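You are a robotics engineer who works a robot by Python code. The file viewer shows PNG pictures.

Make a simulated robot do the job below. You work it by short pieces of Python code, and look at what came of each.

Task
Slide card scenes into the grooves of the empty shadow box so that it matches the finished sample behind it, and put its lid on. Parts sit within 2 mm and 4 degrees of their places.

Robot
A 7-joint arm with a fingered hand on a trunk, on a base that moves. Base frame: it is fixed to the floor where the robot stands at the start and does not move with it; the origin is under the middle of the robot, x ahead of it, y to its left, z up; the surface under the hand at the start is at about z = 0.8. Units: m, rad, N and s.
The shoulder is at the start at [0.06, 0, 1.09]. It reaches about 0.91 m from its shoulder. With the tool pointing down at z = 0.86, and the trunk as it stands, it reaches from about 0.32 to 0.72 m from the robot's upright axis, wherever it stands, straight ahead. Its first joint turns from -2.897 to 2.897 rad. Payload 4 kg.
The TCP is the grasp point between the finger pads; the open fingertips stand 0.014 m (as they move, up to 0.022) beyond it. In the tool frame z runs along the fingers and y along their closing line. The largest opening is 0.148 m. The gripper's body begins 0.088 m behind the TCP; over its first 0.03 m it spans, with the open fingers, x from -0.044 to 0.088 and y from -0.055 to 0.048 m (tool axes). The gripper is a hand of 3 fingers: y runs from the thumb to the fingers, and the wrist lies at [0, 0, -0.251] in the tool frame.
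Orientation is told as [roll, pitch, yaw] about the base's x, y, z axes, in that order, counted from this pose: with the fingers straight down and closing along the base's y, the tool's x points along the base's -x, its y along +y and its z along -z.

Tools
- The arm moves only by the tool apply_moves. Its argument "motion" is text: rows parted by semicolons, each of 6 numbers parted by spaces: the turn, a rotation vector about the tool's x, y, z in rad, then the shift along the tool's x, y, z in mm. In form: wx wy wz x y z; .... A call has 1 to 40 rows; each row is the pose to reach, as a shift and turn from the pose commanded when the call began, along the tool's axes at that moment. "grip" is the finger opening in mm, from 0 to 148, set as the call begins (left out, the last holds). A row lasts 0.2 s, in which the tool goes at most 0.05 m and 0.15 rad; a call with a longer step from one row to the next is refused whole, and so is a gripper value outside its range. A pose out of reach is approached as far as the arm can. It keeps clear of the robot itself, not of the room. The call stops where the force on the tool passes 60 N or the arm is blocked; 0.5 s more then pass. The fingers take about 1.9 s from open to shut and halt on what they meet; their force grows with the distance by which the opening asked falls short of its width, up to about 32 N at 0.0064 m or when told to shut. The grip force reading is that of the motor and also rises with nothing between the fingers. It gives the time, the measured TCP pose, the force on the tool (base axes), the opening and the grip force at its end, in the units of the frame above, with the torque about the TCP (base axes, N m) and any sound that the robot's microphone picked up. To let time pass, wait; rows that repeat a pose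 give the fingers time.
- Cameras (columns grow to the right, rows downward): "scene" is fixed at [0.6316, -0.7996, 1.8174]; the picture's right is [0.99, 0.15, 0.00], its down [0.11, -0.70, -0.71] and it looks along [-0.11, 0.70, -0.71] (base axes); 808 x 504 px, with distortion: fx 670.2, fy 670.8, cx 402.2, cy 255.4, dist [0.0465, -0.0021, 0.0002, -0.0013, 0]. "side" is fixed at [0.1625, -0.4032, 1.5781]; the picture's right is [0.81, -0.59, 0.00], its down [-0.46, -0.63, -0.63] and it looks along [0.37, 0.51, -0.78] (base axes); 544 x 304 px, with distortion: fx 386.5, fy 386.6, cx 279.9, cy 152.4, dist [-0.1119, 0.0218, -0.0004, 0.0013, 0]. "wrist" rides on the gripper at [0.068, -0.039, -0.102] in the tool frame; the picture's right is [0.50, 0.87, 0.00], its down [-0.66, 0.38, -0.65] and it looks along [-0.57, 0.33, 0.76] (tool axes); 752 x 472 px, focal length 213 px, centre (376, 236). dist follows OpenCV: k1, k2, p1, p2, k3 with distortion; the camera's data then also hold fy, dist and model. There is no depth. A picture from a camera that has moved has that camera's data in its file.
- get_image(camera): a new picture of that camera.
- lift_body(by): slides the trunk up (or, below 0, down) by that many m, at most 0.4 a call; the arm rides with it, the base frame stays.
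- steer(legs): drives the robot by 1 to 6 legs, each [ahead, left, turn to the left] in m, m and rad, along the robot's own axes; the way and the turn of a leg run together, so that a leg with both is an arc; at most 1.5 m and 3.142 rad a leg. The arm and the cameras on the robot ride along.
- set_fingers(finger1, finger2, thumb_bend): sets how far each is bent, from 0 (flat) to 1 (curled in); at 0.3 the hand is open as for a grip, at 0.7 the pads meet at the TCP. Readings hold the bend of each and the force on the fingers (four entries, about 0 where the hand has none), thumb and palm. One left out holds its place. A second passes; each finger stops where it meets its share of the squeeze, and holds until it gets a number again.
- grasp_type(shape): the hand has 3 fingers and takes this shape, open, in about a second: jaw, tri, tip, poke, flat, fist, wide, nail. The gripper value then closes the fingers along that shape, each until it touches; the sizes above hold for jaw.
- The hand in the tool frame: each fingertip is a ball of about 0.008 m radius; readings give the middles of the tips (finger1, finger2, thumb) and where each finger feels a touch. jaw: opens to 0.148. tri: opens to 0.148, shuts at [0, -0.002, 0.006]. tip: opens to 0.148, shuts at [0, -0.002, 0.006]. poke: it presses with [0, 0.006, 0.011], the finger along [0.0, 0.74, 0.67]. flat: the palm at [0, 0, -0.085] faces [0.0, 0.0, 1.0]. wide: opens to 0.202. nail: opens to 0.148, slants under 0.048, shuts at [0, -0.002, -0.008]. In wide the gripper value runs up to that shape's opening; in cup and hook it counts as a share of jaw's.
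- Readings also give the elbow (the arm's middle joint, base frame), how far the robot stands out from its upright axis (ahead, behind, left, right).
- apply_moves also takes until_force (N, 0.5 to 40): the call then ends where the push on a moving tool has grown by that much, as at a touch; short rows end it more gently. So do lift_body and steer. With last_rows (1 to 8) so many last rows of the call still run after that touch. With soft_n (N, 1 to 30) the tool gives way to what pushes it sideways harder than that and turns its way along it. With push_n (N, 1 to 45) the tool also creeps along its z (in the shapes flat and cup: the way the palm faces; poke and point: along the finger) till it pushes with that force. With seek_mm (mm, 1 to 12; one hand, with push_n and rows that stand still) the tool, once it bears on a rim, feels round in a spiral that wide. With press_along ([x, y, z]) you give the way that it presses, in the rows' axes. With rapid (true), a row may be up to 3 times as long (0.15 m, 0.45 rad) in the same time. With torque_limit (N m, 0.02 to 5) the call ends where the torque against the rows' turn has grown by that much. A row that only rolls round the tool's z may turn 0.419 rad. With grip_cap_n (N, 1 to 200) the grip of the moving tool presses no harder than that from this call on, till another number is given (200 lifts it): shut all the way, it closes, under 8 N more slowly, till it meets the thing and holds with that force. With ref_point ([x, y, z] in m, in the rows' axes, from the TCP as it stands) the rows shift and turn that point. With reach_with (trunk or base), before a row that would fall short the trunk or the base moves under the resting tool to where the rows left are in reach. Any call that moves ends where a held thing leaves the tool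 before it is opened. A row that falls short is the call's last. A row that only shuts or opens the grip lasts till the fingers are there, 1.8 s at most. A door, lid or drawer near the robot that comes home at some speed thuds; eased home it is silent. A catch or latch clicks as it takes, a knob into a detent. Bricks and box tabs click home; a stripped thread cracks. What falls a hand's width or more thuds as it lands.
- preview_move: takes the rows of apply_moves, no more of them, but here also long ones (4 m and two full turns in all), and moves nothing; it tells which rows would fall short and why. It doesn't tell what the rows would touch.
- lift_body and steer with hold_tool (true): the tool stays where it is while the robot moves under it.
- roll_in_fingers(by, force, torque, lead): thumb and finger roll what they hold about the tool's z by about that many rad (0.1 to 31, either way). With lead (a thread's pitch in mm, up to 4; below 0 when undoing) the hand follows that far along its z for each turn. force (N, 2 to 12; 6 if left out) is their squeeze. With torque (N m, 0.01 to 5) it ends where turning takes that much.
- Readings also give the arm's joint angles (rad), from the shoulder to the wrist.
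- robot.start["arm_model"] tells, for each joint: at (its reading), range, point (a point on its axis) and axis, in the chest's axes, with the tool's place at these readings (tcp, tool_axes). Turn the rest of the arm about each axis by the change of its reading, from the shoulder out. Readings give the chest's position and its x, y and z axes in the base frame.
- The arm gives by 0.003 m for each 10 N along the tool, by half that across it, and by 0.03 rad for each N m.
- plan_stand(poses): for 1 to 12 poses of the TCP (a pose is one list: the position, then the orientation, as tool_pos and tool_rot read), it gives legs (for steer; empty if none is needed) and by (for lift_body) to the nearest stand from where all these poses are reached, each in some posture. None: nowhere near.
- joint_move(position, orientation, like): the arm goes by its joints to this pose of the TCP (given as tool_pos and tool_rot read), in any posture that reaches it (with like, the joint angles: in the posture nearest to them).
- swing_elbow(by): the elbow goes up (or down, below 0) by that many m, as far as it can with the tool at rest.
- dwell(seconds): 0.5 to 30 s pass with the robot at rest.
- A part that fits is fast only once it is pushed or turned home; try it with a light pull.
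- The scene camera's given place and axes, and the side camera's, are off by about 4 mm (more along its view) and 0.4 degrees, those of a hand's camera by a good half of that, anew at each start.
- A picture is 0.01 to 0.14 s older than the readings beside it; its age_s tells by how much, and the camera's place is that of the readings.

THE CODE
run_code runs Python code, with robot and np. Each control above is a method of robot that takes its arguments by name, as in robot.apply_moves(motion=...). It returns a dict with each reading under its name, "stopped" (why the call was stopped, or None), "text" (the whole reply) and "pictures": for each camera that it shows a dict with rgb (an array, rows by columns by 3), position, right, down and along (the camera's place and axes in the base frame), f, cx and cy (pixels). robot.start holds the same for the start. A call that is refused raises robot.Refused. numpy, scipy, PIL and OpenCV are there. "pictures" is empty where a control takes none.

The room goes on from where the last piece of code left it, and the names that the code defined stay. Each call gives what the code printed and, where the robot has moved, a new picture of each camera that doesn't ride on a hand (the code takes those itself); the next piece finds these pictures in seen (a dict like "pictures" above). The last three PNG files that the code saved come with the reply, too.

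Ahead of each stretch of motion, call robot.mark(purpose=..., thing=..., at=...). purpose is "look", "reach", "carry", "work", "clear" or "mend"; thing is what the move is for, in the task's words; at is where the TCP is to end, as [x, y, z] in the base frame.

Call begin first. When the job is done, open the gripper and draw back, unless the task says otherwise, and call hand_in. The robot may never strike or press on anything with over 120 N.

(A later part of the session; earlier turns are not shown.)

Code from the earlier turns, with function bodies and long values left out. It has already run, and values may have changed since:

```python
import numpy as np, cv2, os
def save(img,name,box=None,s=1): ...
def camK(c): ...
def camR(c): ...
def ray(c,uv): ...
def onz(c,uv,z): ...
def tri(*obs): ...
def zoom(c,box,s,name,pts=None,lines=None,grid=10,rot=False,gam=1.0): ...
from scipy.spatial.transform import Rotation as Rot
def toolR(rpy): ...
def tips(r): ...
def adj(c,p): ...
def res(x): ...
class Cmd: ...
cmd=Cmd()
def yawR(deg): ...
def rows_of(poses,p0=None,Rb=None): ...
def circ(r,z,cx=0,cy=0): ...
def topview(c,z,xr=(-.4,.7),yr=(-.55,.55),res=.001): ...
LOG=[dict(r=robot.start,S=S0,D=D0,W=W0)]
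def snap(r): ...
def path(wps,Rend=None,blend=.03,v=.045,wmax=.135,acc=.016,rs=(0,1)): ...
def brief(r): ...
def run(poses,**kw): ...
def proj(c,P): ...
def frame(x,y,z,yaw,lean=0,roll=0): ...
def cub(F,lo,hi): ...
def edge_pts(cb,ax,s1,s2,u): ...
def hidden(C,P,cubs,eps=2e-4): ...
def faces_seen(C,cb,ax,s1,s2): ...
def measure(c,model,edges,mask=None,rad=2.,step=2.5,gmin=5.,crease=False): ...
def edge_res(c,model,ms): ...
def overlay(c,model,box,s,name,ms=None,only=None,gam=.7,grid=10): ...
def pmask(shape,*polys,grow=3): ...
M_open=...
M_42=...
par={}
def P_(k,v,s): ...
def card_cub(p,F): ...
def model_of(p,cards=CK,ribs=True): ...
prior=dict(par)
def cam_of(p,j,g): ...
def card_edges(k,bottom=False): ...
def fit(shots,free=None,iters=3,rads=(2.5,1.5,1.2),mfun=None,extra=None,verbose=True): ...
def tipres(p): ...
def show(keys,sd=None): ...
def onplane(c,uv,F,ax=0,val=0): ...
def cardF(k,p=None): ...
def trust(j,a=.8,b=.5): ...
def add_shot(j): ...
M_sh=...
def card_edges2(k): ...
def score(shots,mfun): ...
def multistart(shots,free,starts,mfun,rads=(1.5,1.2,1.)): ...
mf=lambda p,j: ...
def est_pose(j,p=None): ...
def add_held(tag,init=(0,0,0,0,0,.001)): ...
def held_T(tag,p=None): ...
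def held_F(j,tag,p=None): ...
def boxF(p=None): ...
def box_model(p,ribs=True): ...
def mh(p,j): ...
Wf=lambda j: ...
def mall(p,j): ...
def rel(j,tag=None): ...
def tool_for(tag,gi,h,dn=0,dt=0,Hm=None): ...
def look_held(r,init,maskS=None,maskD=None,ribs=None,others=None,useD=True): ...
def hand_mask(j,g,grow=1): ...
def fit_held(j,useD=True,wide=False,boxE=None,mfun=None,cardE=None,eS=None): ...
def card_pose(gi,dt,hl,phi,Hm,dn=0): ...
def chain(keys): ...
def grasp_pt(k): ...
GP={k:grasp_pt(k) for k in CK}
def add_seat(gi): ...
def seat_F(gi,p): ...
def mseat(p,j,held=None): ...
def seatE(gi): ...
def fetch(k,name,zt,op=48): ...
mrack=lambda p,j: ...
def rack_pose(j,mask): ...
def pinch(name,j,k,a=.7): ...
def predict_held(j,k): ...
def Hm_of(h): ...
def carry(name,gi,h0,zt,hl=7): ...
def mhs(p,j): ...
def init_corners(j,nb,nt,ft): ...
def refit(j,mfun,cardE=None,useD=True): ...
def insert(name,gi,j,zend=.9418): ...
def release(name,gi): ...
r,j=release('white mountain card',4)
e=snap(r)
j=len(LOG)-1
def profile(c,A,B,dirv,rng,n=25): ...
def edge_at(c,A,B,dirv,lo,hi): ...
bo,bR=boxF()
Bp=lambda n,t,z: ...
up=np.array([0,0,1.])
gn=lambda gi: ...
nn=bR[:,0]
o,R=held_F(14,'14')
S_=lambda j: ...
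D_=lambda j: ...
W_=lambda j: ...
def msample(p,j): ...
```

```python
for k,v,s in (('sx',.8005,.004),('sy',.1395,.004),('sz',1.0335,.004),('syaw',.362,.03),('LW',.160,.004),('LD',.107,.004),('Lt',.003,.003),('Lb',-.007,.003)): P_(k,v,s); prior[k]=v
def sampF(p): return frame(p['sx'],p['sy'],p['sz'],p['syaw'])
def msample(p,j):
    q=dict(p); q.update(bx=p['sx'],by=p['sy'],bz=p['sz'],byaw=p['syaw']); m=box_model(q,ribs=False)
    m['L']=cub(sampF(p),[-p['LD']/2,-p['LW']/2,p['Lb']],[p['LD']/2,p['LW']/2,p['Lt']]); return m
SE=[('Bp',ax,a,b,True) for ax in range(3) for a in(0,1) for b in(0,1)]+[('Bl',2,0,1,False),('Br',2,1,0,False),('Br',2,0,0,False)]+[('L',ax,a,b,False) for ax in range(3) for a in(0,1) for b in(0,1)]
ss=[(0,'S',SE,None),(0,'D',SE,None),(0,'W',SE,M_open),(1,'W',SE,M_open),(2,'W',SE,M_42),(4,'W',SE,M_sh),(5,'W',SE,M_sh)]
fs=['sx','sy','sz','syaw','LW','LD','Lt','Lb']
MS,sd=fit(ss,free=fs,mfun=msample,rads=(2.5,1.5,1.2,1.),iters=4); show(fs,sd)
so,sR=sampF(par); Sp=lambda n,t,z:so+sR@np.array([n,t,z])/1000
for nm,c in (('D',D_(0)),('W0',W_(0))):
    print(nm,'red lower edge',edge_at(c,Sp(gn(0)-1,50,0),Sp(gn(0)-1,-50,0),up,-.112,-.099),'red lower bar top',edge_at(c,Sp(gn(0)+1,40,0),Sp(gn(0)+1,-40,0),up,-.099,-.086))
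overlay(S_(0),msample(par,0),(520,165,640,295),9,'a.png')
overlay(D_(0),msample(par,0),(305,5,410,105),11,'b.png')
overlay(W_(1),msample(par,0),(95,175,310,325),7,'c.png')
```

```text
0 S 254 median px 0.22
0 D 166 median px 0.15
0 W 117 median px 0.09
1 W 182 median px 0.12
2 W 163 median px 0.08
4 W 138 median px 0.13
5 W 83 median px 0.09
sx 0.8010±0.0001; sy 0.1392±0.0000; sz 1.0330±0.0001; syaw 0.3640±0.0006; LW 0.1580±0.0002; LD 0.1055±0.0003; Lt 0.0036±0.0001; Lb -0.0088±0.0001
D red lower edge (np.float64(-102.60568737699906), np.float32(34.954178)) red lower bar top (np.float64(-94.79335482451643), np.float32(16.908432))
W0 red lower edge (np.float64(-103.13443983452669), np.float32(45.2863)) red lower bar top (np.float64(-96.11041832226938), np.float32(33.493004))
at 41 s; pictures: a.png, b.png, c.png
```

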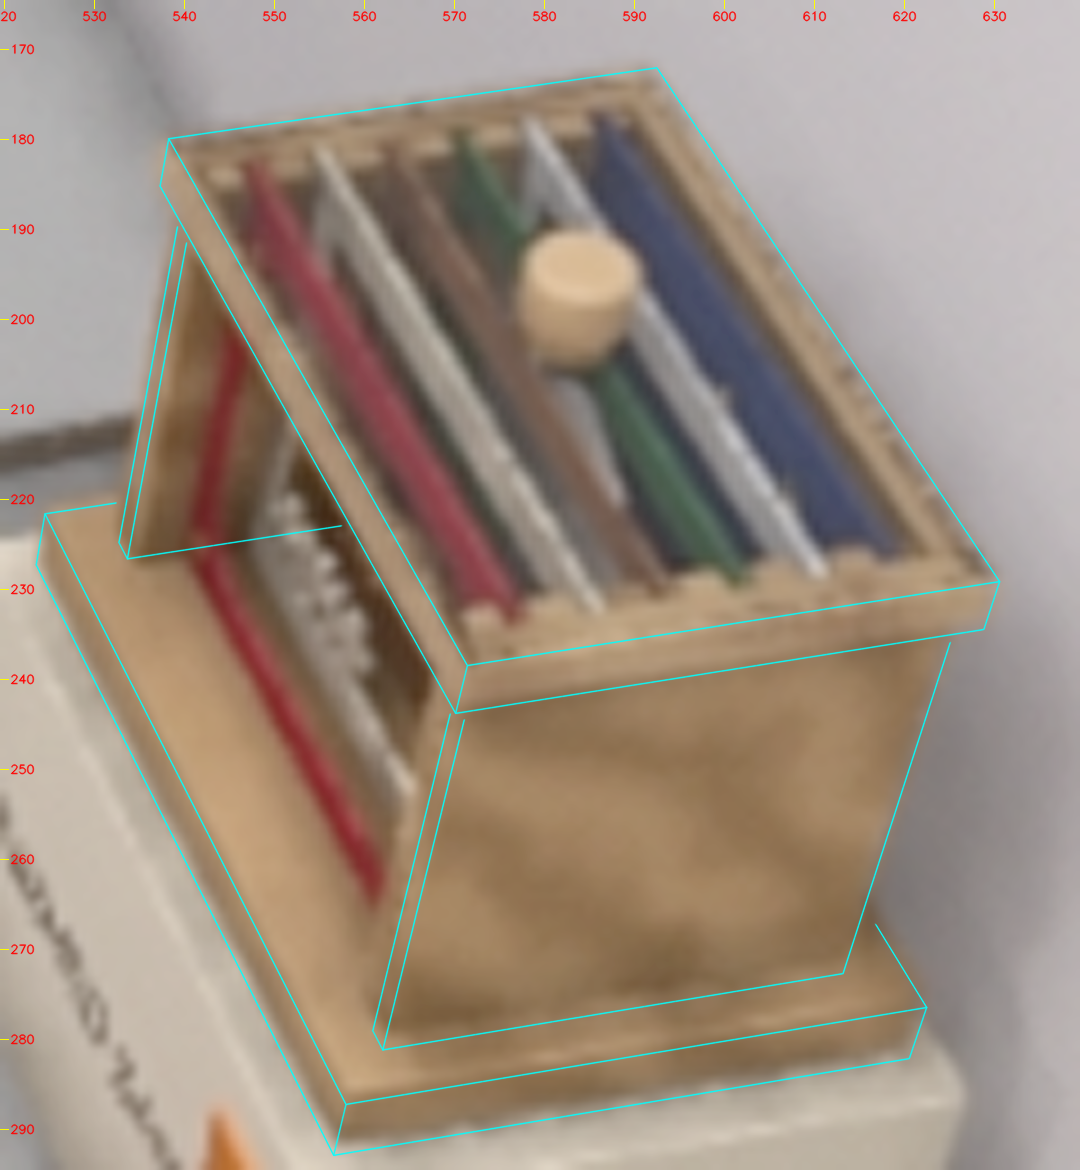

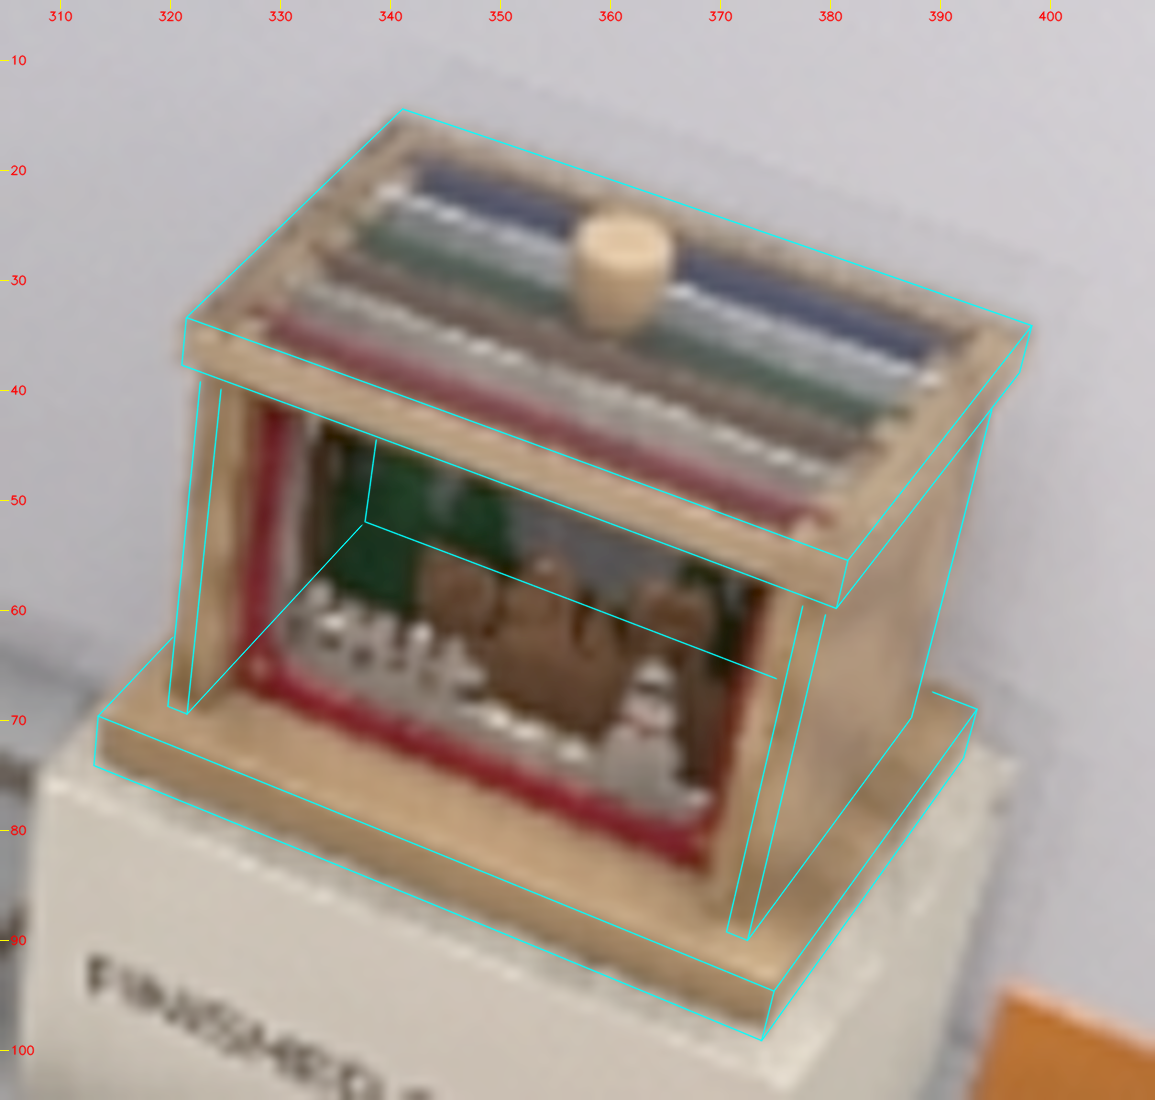

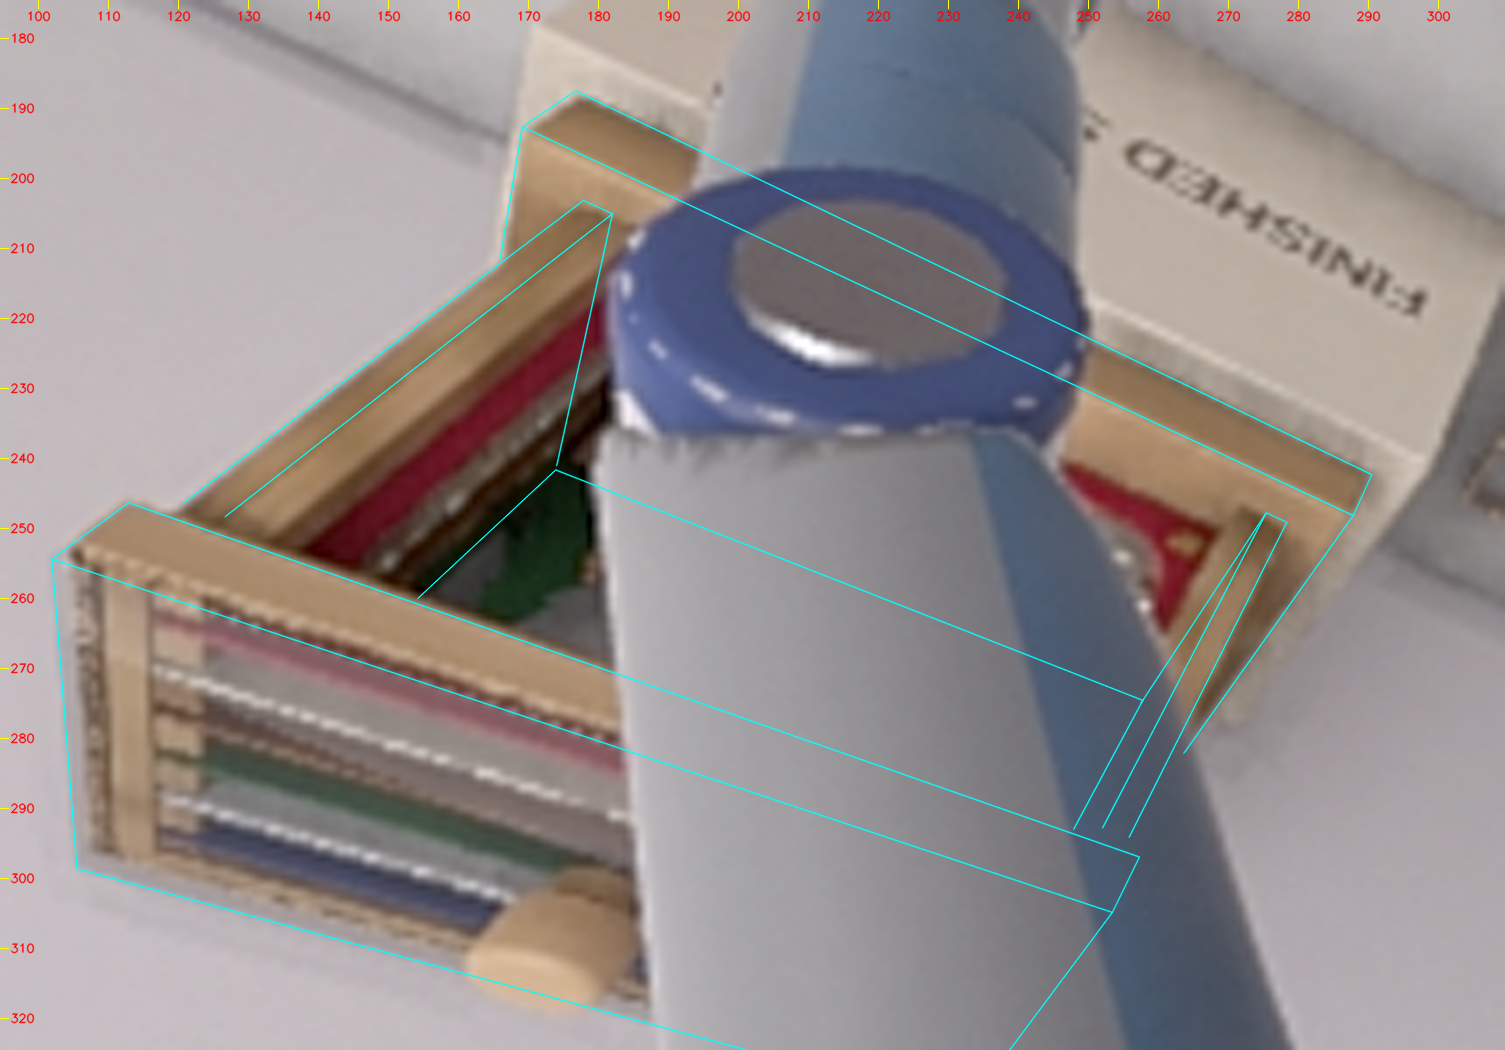

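```python
par['T4_2']=par['T5_2']=0.; par['T4_0']=par['T5_0']=0.
r=fetch('g','green tree card',.985,op=42)
e=snap(r); j=len(LOG)-1; add_shot(j); rest='gcrho'; rack_pose(j,M_42); print('off grasp point mm',(est_pose(j)[0]-GP['g'])*1000)
overlay(cam_of(par,j,'W'),mrack(par,j),(0,0,752,400),2,'a.png',grid=40)
zoom(e['S'],(380,155,480,275),10,'b.png',gam=.7)
```

```text
{'stopped': None, 't': 45.1, 'tool_pos': [0.4901, -0.2168, 0.9071], 'tool_rot': [-0.038, -0.005, -1.212], 'ft_force': [0.0, 0.3, -0.2], 'moment': [0.01, -0.01, -0.01], 'grip_width': 0.0411, 'finger_force': 0.2, 'finger forces': [0.0, 0.1, 0.1, 0.1, 0.0, 0.1], 'fingertips': [[0.0266, 0.0151, 0.0058], [-0.0245, 0.0136, 0.0068], [0.0003, -0.0296, 0.0055]], 'joint angles': [0.536, 0.267, -0.335, 2.293, 0.099, 0.623, -0.798]}
cmd [ 0.4899 -0.2145  0.9095] [-0.036   0.     -1.2059] err mm [ 0.2326 -2.3294 -2.3751]
W18_0 0.0005; W18_1 0.0007; W18_2 0.0006; W18_3 0.0010; W18_4 0.0009; W18_5 -0.0003
est-cmd mm [ 1.255  -1.4148 -2.695 ] n 0.6675414950143042 rot [-0.0049  0.0008 -0.0054]
off grasp point mm [ 1.255  -1.4148 -2.695 ]
at 45 s; pictures: scene, side, a.png, b.png
```

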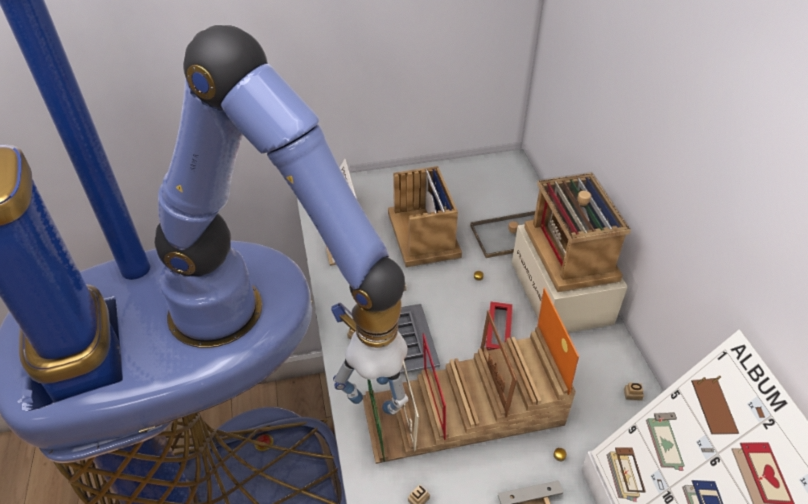

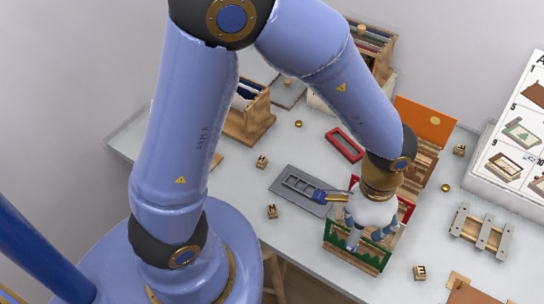

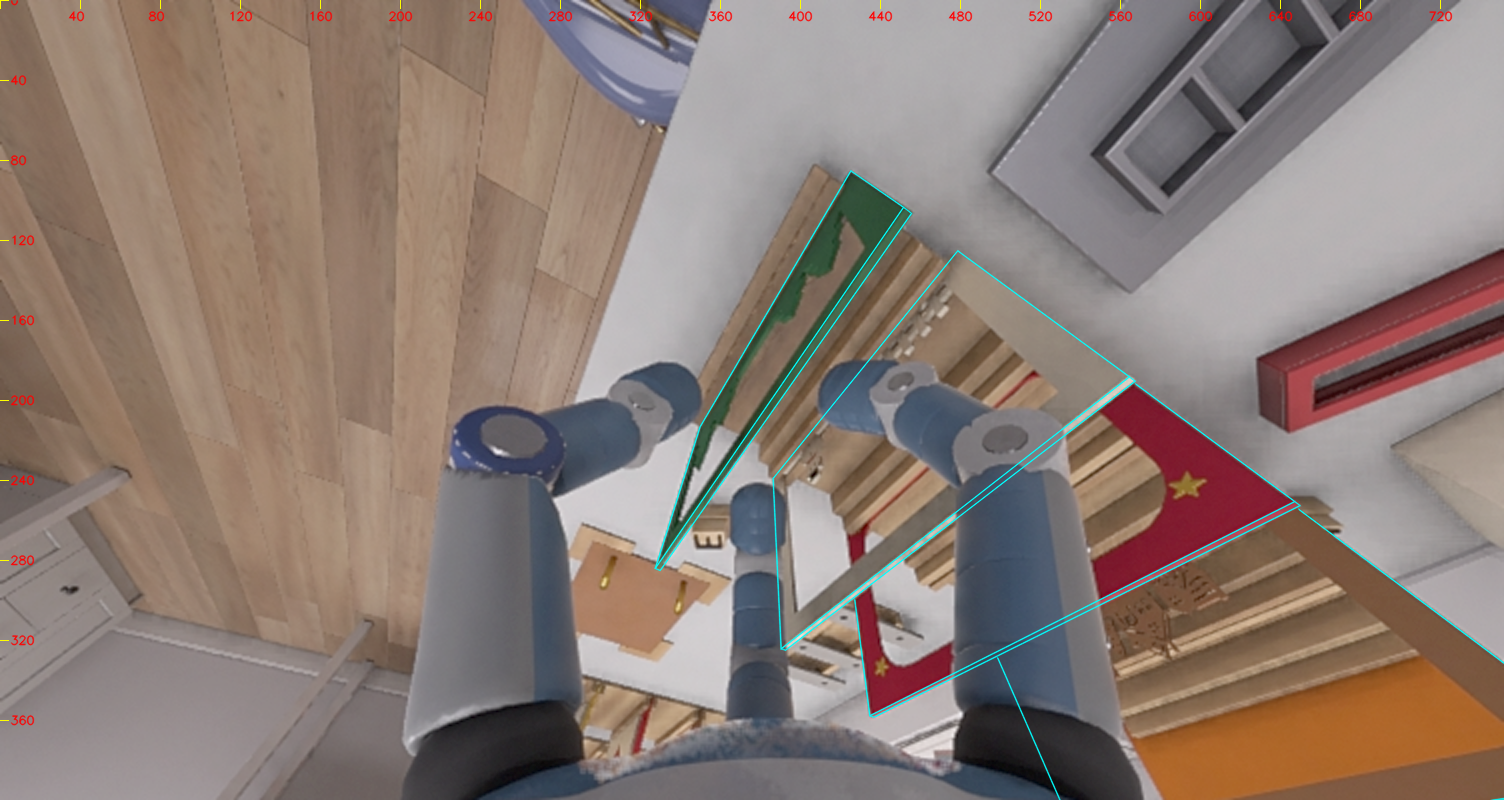

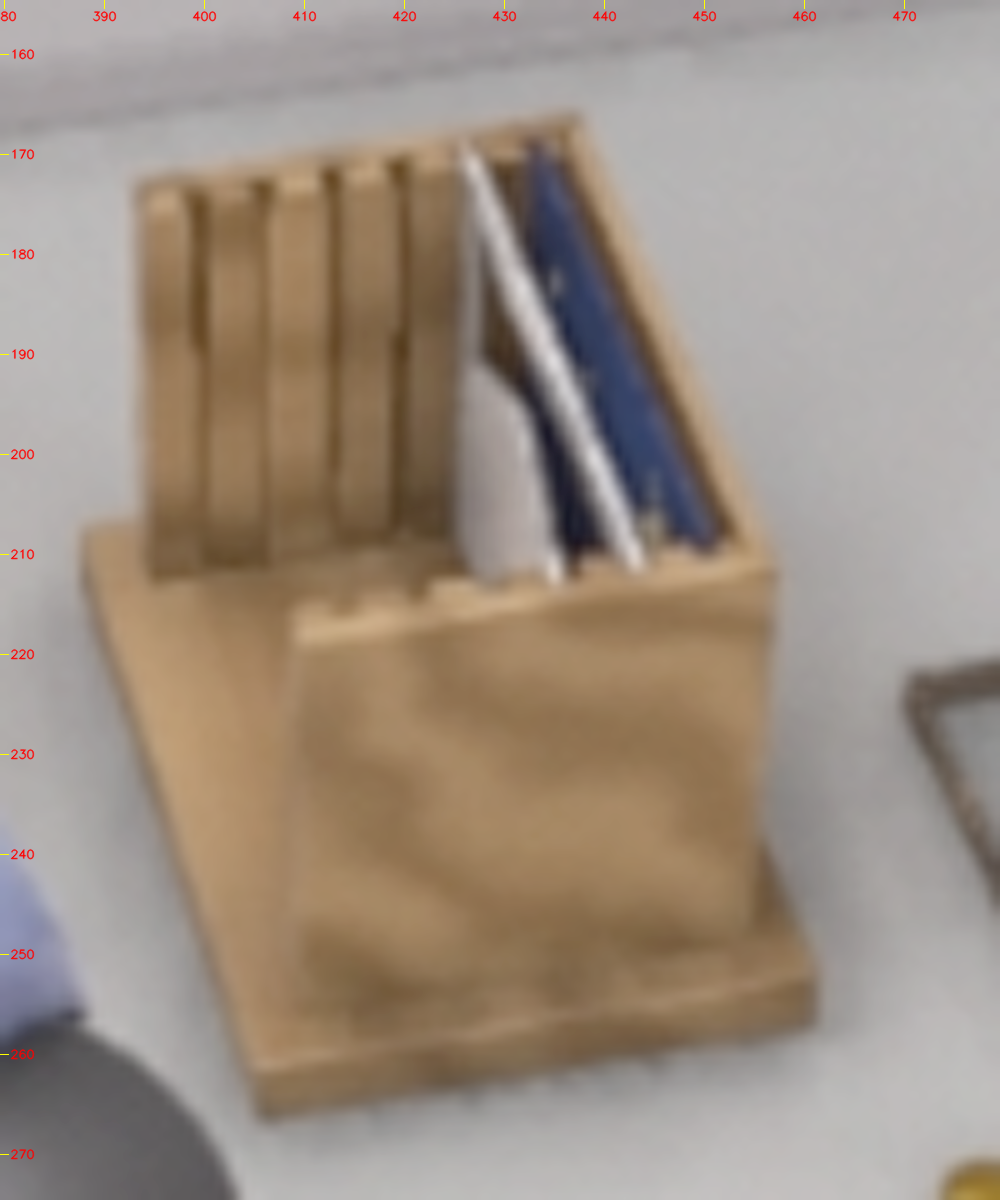

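```python
def pinch(name,j,k,dz=0.):
    trust(j,.5,.3); tgt=cmd.p+[0,0,dz]
    robot.mark(purpose='reach',thing=name,at=[float(v) for v in GP[k]])
    r=run([(tgt,cmd.R)]*(10 if dz else 4),grip=0,grip_cap_n=12); brief(r); print(r.get('touch'))
    n=0
    while r['finger_force']<11 and n<2: r=run([(cmd.p,cmd.R)],grip=0,grip_cap_n=12); brief(r); print(r.get('touch')); n+=1
    e=snap(r); j=len(LOG)-1; add_shot(j); return r,j
r,j=pinch('green tree card',j,'g',.0015)
rest='crho'; rack_pose(j,M_sh); h0=predict_held(j,'g'); print(np.array(h0))
zoom(LOG[j]['W'],(310,70,490,300),6,'a.png',gam=.6)
```

```text
{'stopped': None, 't': 47.2, 'tool_pos': [0.4892, -0.2159, 0.9099], 'tool_rot': [-0.038, -0.005, -1.212], 'ft_force': [0.5, 0.8, -0.5], 'moment': [0.03, -0.02, -0.04], 'grip_width': 0.0, 'finger_force': 12.3, 'finger forces': [11.3, 10.7, 0.1, 0.1, 11.8, 0.0], 'fingertips': [[0.0048, 0.0041, 0.0051], [-0.006, 0.0061, 0.0061], [-0.0002, -0.0086, 0.0058]], 'joint angles': [0.531, 0.262, -0.337, 2.295, 0.096, 0.628, -0.792]}
cmd [ 0.4905 -0.2152  0.9096] [-0.0367 -0.0013 -1.2076] err mm [-1.2949 -0.722   0.2724]
[[0.0033, 0.0002, 0.006], [-0.0031, 0.0019, 0.0062], [-0.0001, -0.0029, 0.0064]]
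W19_0 -0.0005; W19_1 0.0003; W19_2 -0.0014; W19_3 0.0001; W19_4 0.0018; W19_5 0.0001
est-cmd mm [-1.2408  1.123   0.3924] n -0.7584353872560975 rot [-0.0044  0.0002 -0.0059]
[-0.036   0.0052  0.004  -0.0006 -0.0012  0.0009]
at 47 s; pictures: scene, side, a.png
```

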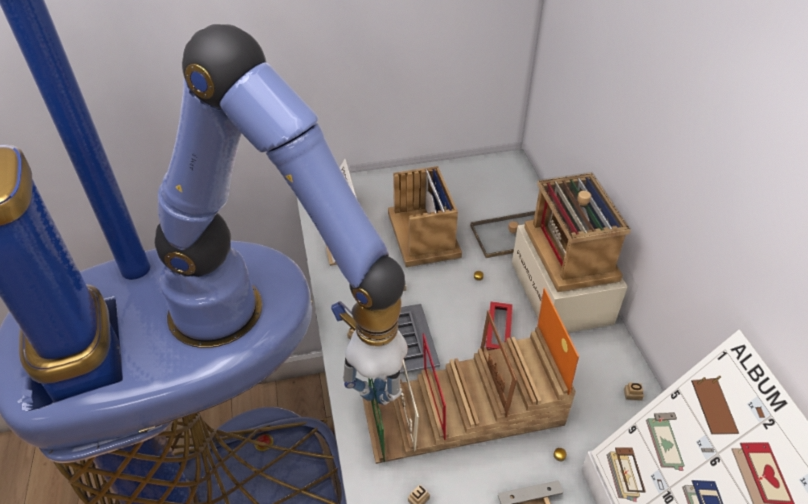

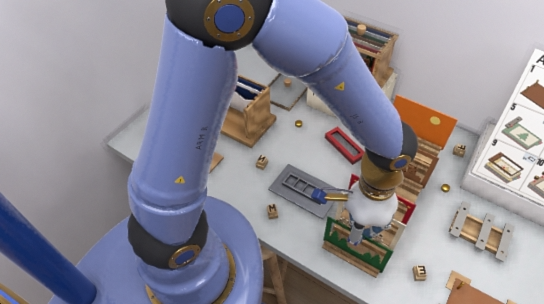

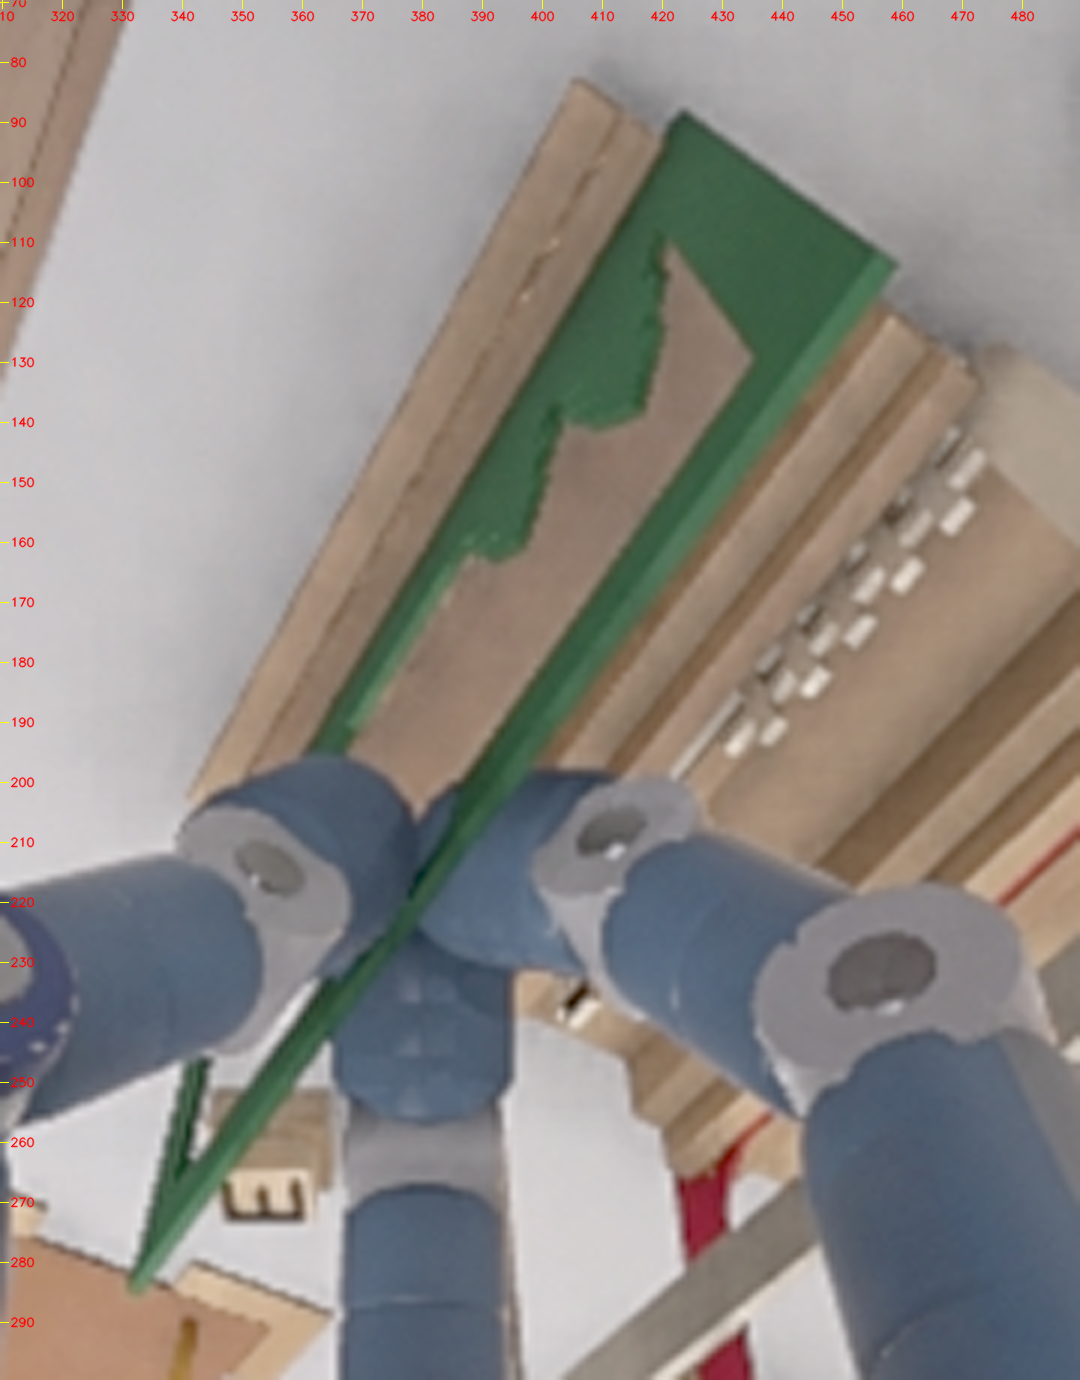

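```python
def pre_held(j,k,nb,nt,ft):
    h0=predict_held(j,k); add_held(str(j),h0); init_corners(j,nb,nt,ft)
    h=[par['H%d_%d'%(j,i)] for i in range(6)]; h[0]=.5*(h[0]-.03); return h
h0=pre_held(j,'g',(423,88),(459.6,113.5),(331.8,285.3)); print(np.array(h0))
trust(j,.5,.3)
r=carry('green tree card',3,h0,1.065)
j,fr=look_held(r,h0)
overlay(cam_of(par,j,'W'),mhs(par,j),(250,0,480,300),5,'a.png')
zoom(LOG[j]['W'],(380,50,470,130),14,'b.png',gam=.55)
zoom(LOG[j]['W'],(310,250,360,300),14,'c.png',gam=.55)
```

```text
corner fit [-0.0428 -0.0061 -0.0004 -0.0005 -0.0006  0.001 ] [ 0.2 -0.2 -0.1  0.1 -0.2 -0.  -0.2 -1.1 -0.4  0.   0.6  0.1]
[-0.0364 -0.0061 -0.0004 -0.0005 -0.0006  0.001 ]
{'stopped': None, 't': 51.2, 'tool_pos': [0.5122, 0.2733, 1.0387], 'tool_rot': [-0.034, -0.053, -1.192], 'ft_force': [0.2, -0.1, 0.0], 'moment': [0.03, -0.02, 0.02], 'grip_width': 0.0, 'finger_force': 11.9, 'finger forces': [0.0, 0.0, 0.0, 0.0, 11.4, 0.0], 'fingertips': [[0.0048, 0.0041, 0.0051], [-0.0056, 0.0043, 0.0048], [-0.0002, -0.0086, 0.0058]], 'joint angles': [-0.23, 0.51, 0.201, 1.424, -0.133, 1.278, 0.578]}
cmd [0.5116 0.2726 1.0384] [-0.0364 -0.0539 -1.1914] err mm [0.567  0.7233 0.3303]
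[None, None, [-0.0001, -0.003, 0.0061]]
at 51 s; pictures: scene, side, a.png, b.png, c.png
```

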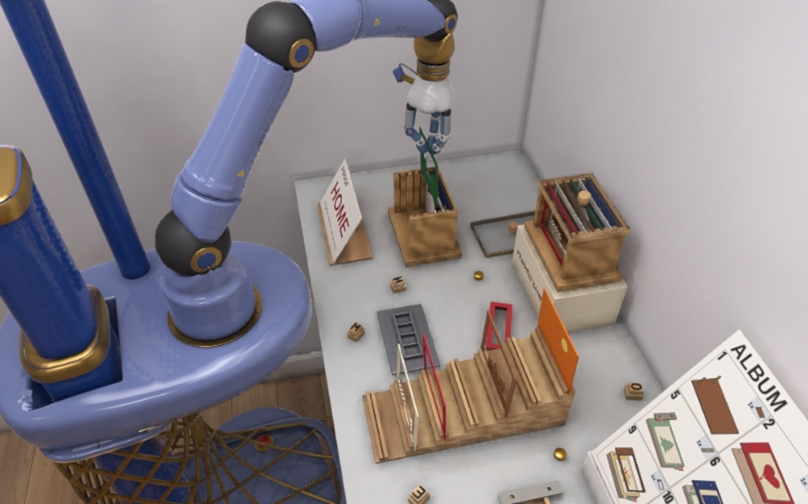

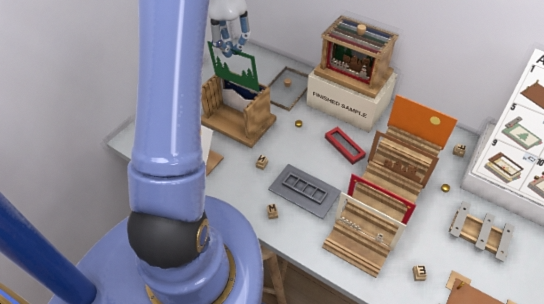

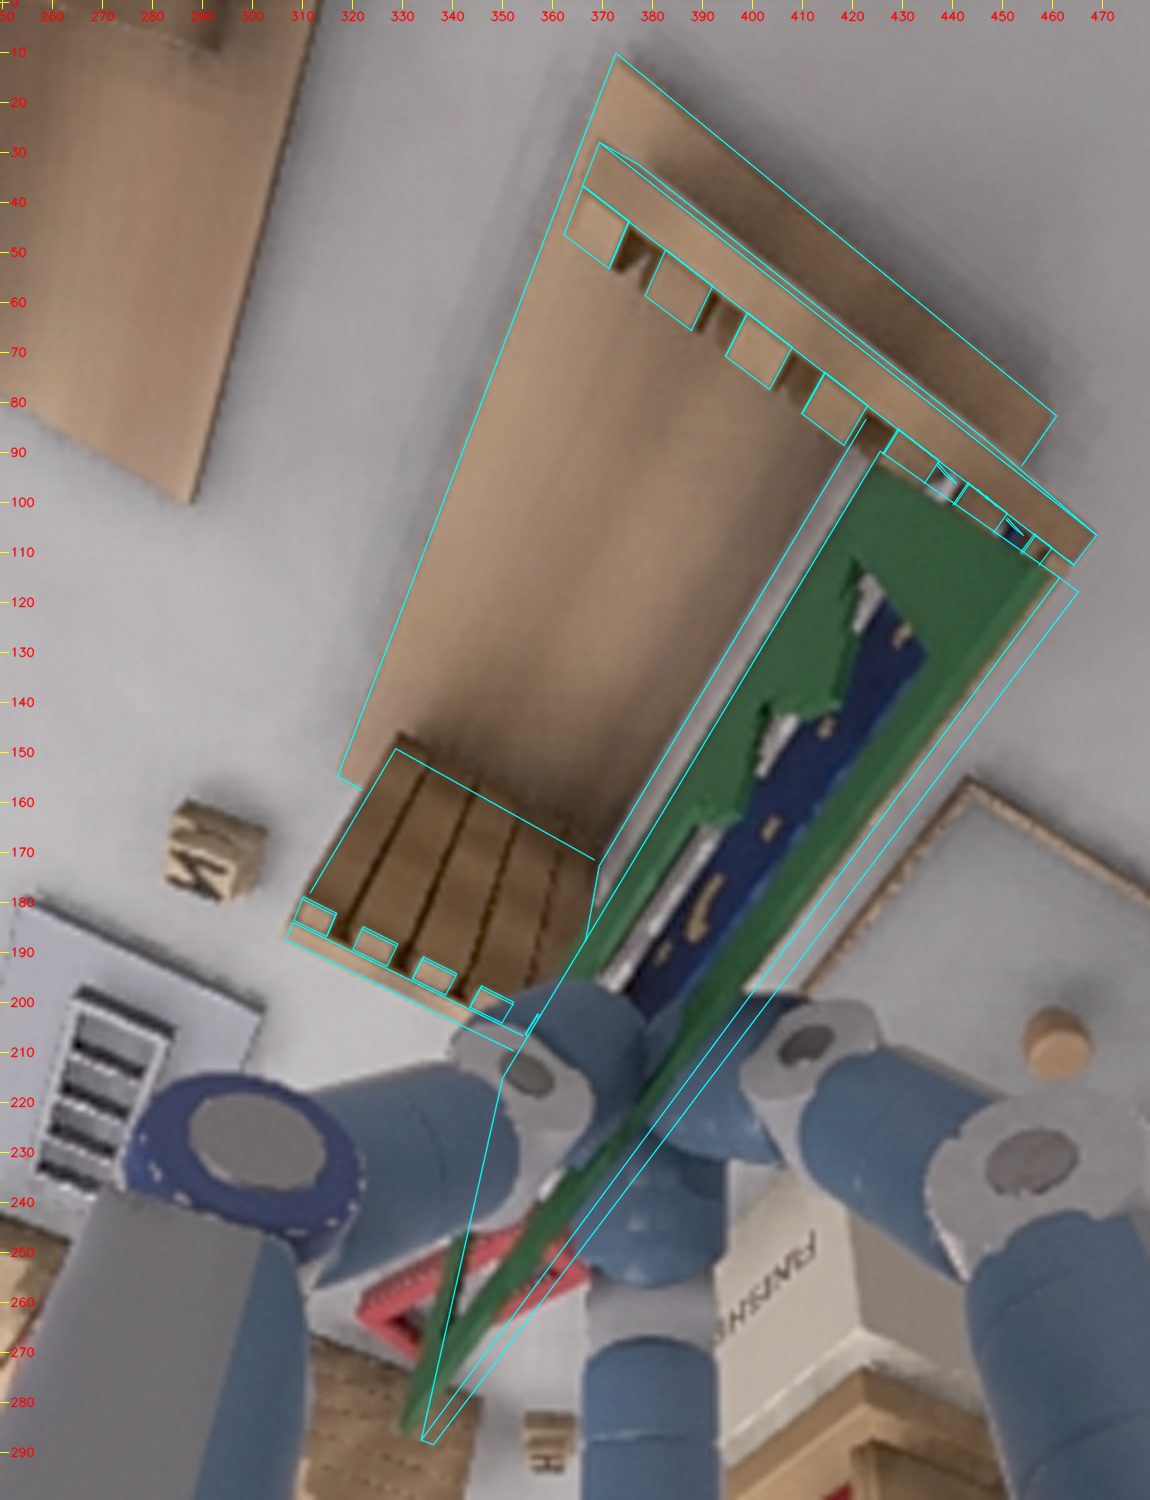

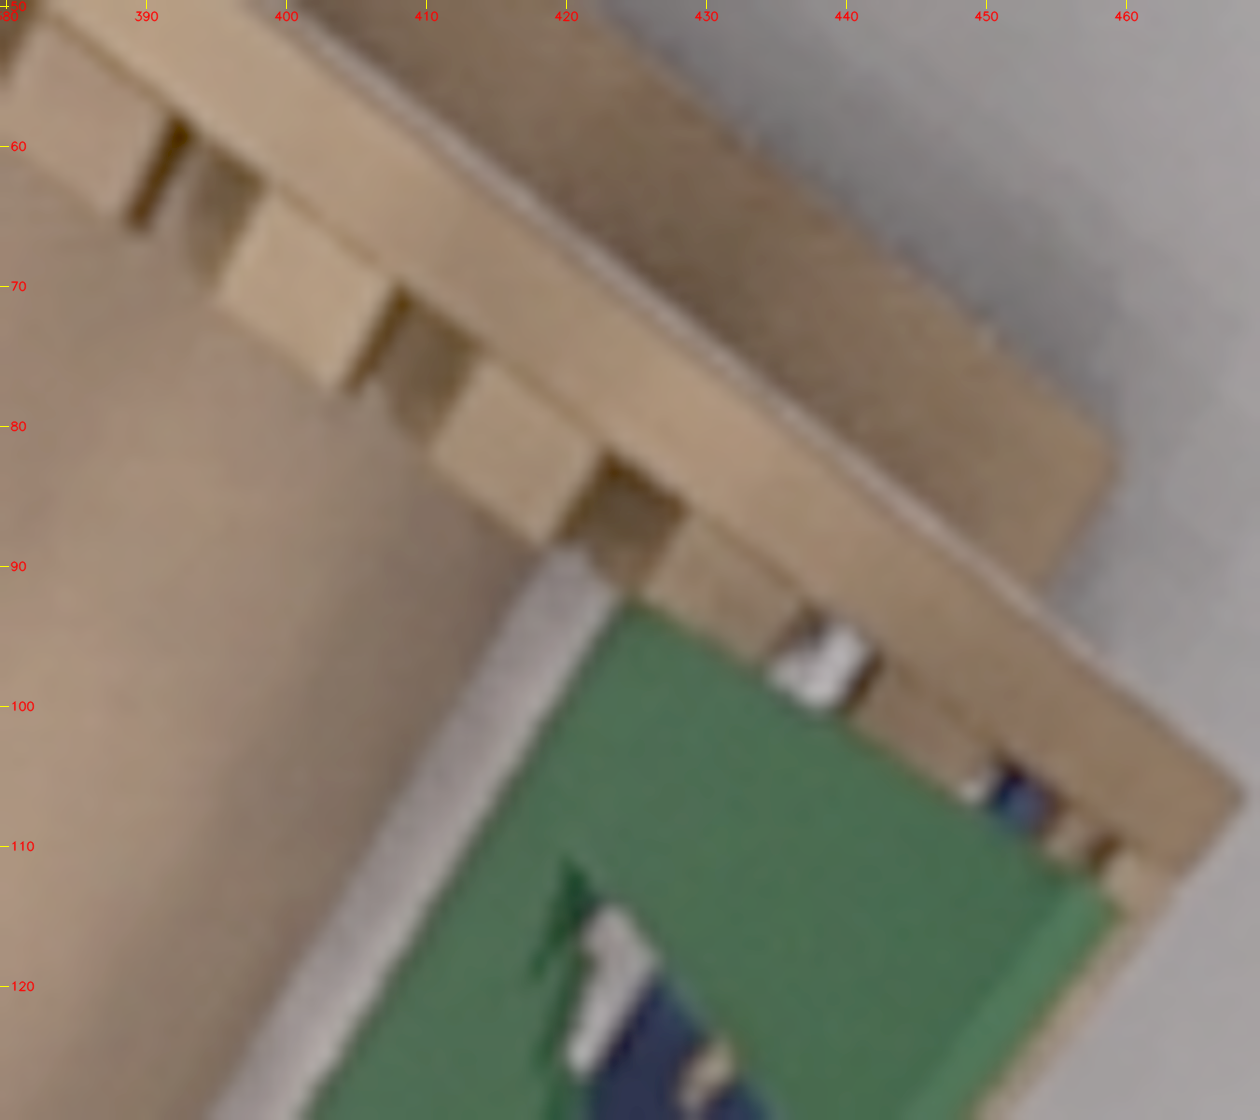

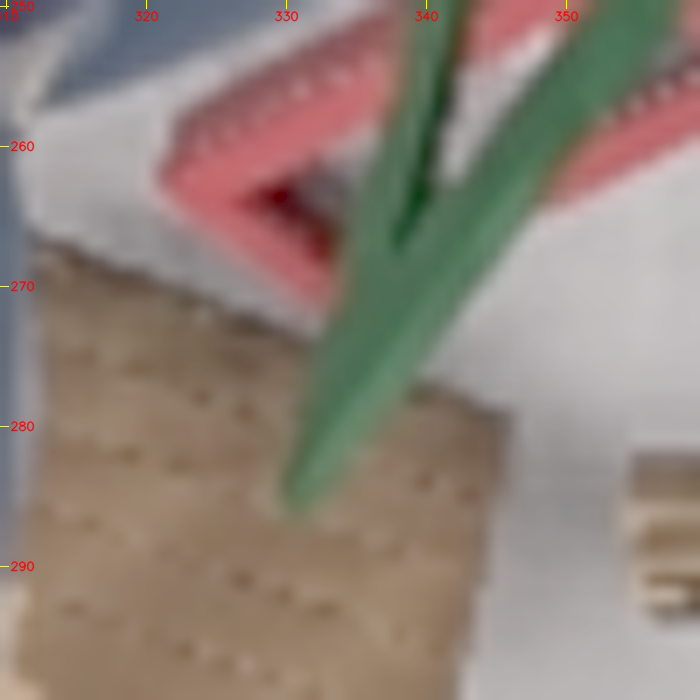

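```python
Ms=[]
for i,e_ in enumerate(LOG):
    R=toolR(e_['r']['tool_rot']); c=e_['W']; t=R.T@(c['position']-np.array(e_['r']['tool_pos'])); Rm=R.T@camR(c).T; Ms.append((t,Rm))
tM=np.median([m[0] for m in Ms],0); RM=Rot.from_matrix([m[1] for m in Ms]).mean().as_matrix()
for i,(t,Rm) in enumerate(Ms): print(i,((t-tM)*1000).round(2),Rot.from_matrix(Rm@RM.T).as_rotvec().round(4))
```

```text
0 [ 0.88 -0.49  0.16] [-0.0004 -0.0007 -0.0009]
1 [1.45 0.47 0.19] [0.0017 0.0004 0.0022]
2 [ 1.72  0.47 -0.82] [-0.0013 -0.0007 -0.0013]
3 [ 0.97 -0.93 -0.63] [0.001  0.0016 0.0012]
4 [-0.96 -1.02 -0.59] [0.0006 0.0018 0.0012]
5 [-0.35 -1.47  0.04] [-0.002   0.0008 -0.0018]
6 [-0.2  -0.77  0.57] [-0.0002  0.0013  0.0004]
7 [-0.16 -0.86  0.67] [-0.0004  0.0012  0.0004]
8 [-0.91  0.35  0.65] [0.0008 0.0003 0.0003]
9 [ 0.02 -2.31  0.  ] [ 0.0006 -0.0018  0.0015]
10 [ 0.01 -2.08  0.42] [-0.0024 -0.0004 -0.0009]
11 [-0.42  1.11  1.27] [-0.0003 -0.0008 -0.0004]
12 [ 0.52  0.   -0.79] [-0.0011 -0.001   0.0001]
13 [ 0.52  0.   -0.79] [-0.0012 -0.0011 -0.0001]
14 [-1.34  0.4   0.43] [-0.0001 -0.0008 -0.0012]
15 [-0.78  0.3  -0.62] [0.0006 0.0011 0.0015]
16 [-0.23  1.31 -0.03] [0.0015 0.0005 0.0002]
17 [-0.23  1.31 -0.03] [0.0015 0.0005 0.0002]
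18 [ 1.24 -0.63 -1.65] [ 0.0006 -0.0012 -0.0015]
19 [ 0.    0.78 -0.1 ] [-0.0005 -0.0002 -0.0019]
20 [ 0.17 -1.7   1.34] [ 0.0012 -0.0006  0.0008]
at 51 s; pictures: none, as the robot has not moved
```

```python
uniq=[m for i,m in enumerate(Ms) if i not in(7,13,17)]
tM=np.mean([m[0] for m in uniq],0); RM=Rot.from_matrix([m[1] for m in uniq]).mean().as_matrix(); print(tM)
_tc={}
def tool_from_cam(j):
    if j not in _tc:
        c=LOG[j]['W']; R=camR(c).T@RM.T; _tc[j]=(np.array(c['position'])-R@tM,R)
    return _tc[j]
def est_pose(j,p=None):
    p=p or par; tp,R=tool_from_cam(j); dv=np.array([p['W%d_%d'%(j,i)] for i in range(6)]); Rd=Rot.from_rotvec(dv[:3]).as_matrix(); t0=np.array(LOG[j]['r']['tool_pos'])
    return t0+Rd@(tp-t0)+dv[3:], Rd@R
init_corners(j,(424.2,92),(459.8,114.5),(330.7,286.4))
MS=refit(j,mhs)
overlay(cam_of(par,j,'W'),mhs(par,j),(250,0,480,300),5,'a.png')
overlay(cam_of(par,j,'D'),mhs(par,j),(190,20,290,150),9,'b.png')
overlay(cam_of(par,j,'S'),mhs(par,j),(380,110,480,275),8,'c.png')
```

```text
[ 0.068  -0.0395 -0.1024]
corner fit [-0.0619 -0.0193  0.0087 -0.0006 -0.0018  0.0009] [ 0.2 -0.3 -0.1  0.2  0.4  0.1 -0.6 -1.3  0.9 -0.1 -1.2 -0. ]
20 W 434 median px 0.07
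20 S 53 median px 0.21
20 D 55 median px 0.08
H20_0 -0.0560±0.0013; H20_1 -0.0193±0.0023; H20_2 0.0136±0.0012; H20_3 -0.0004±0.0001; H20_4 -0.0018±0.0001; H20_5 0.0011±0.0003; W20_0 -0.0000±0.0010; W20_1 -0.0006±0.0009; W20_2 0.0004±0.0010; W20_3 0.0008±0.0001; W20_4 -0.0006±0.0001; W20_5 0.0018±0.0001
in box frame, mm: lower left [ 8.86 66.12  6.96] lower right [  6.75 -73.49  17.2 ] top mid [  5.63   3.84 114.27] yaw,lean,roll [-0.0134 -0.0222 -0.0732] grooves [-37.7 -22.8  -7.8   7.1  22.1  37. ]
est-cmd mm [-0.0363 -0.5932  0.8664] rot [ 0.0007 -0.0017 -0.0009]
at 51 s; pictures: a.png, b.png, c.png
```

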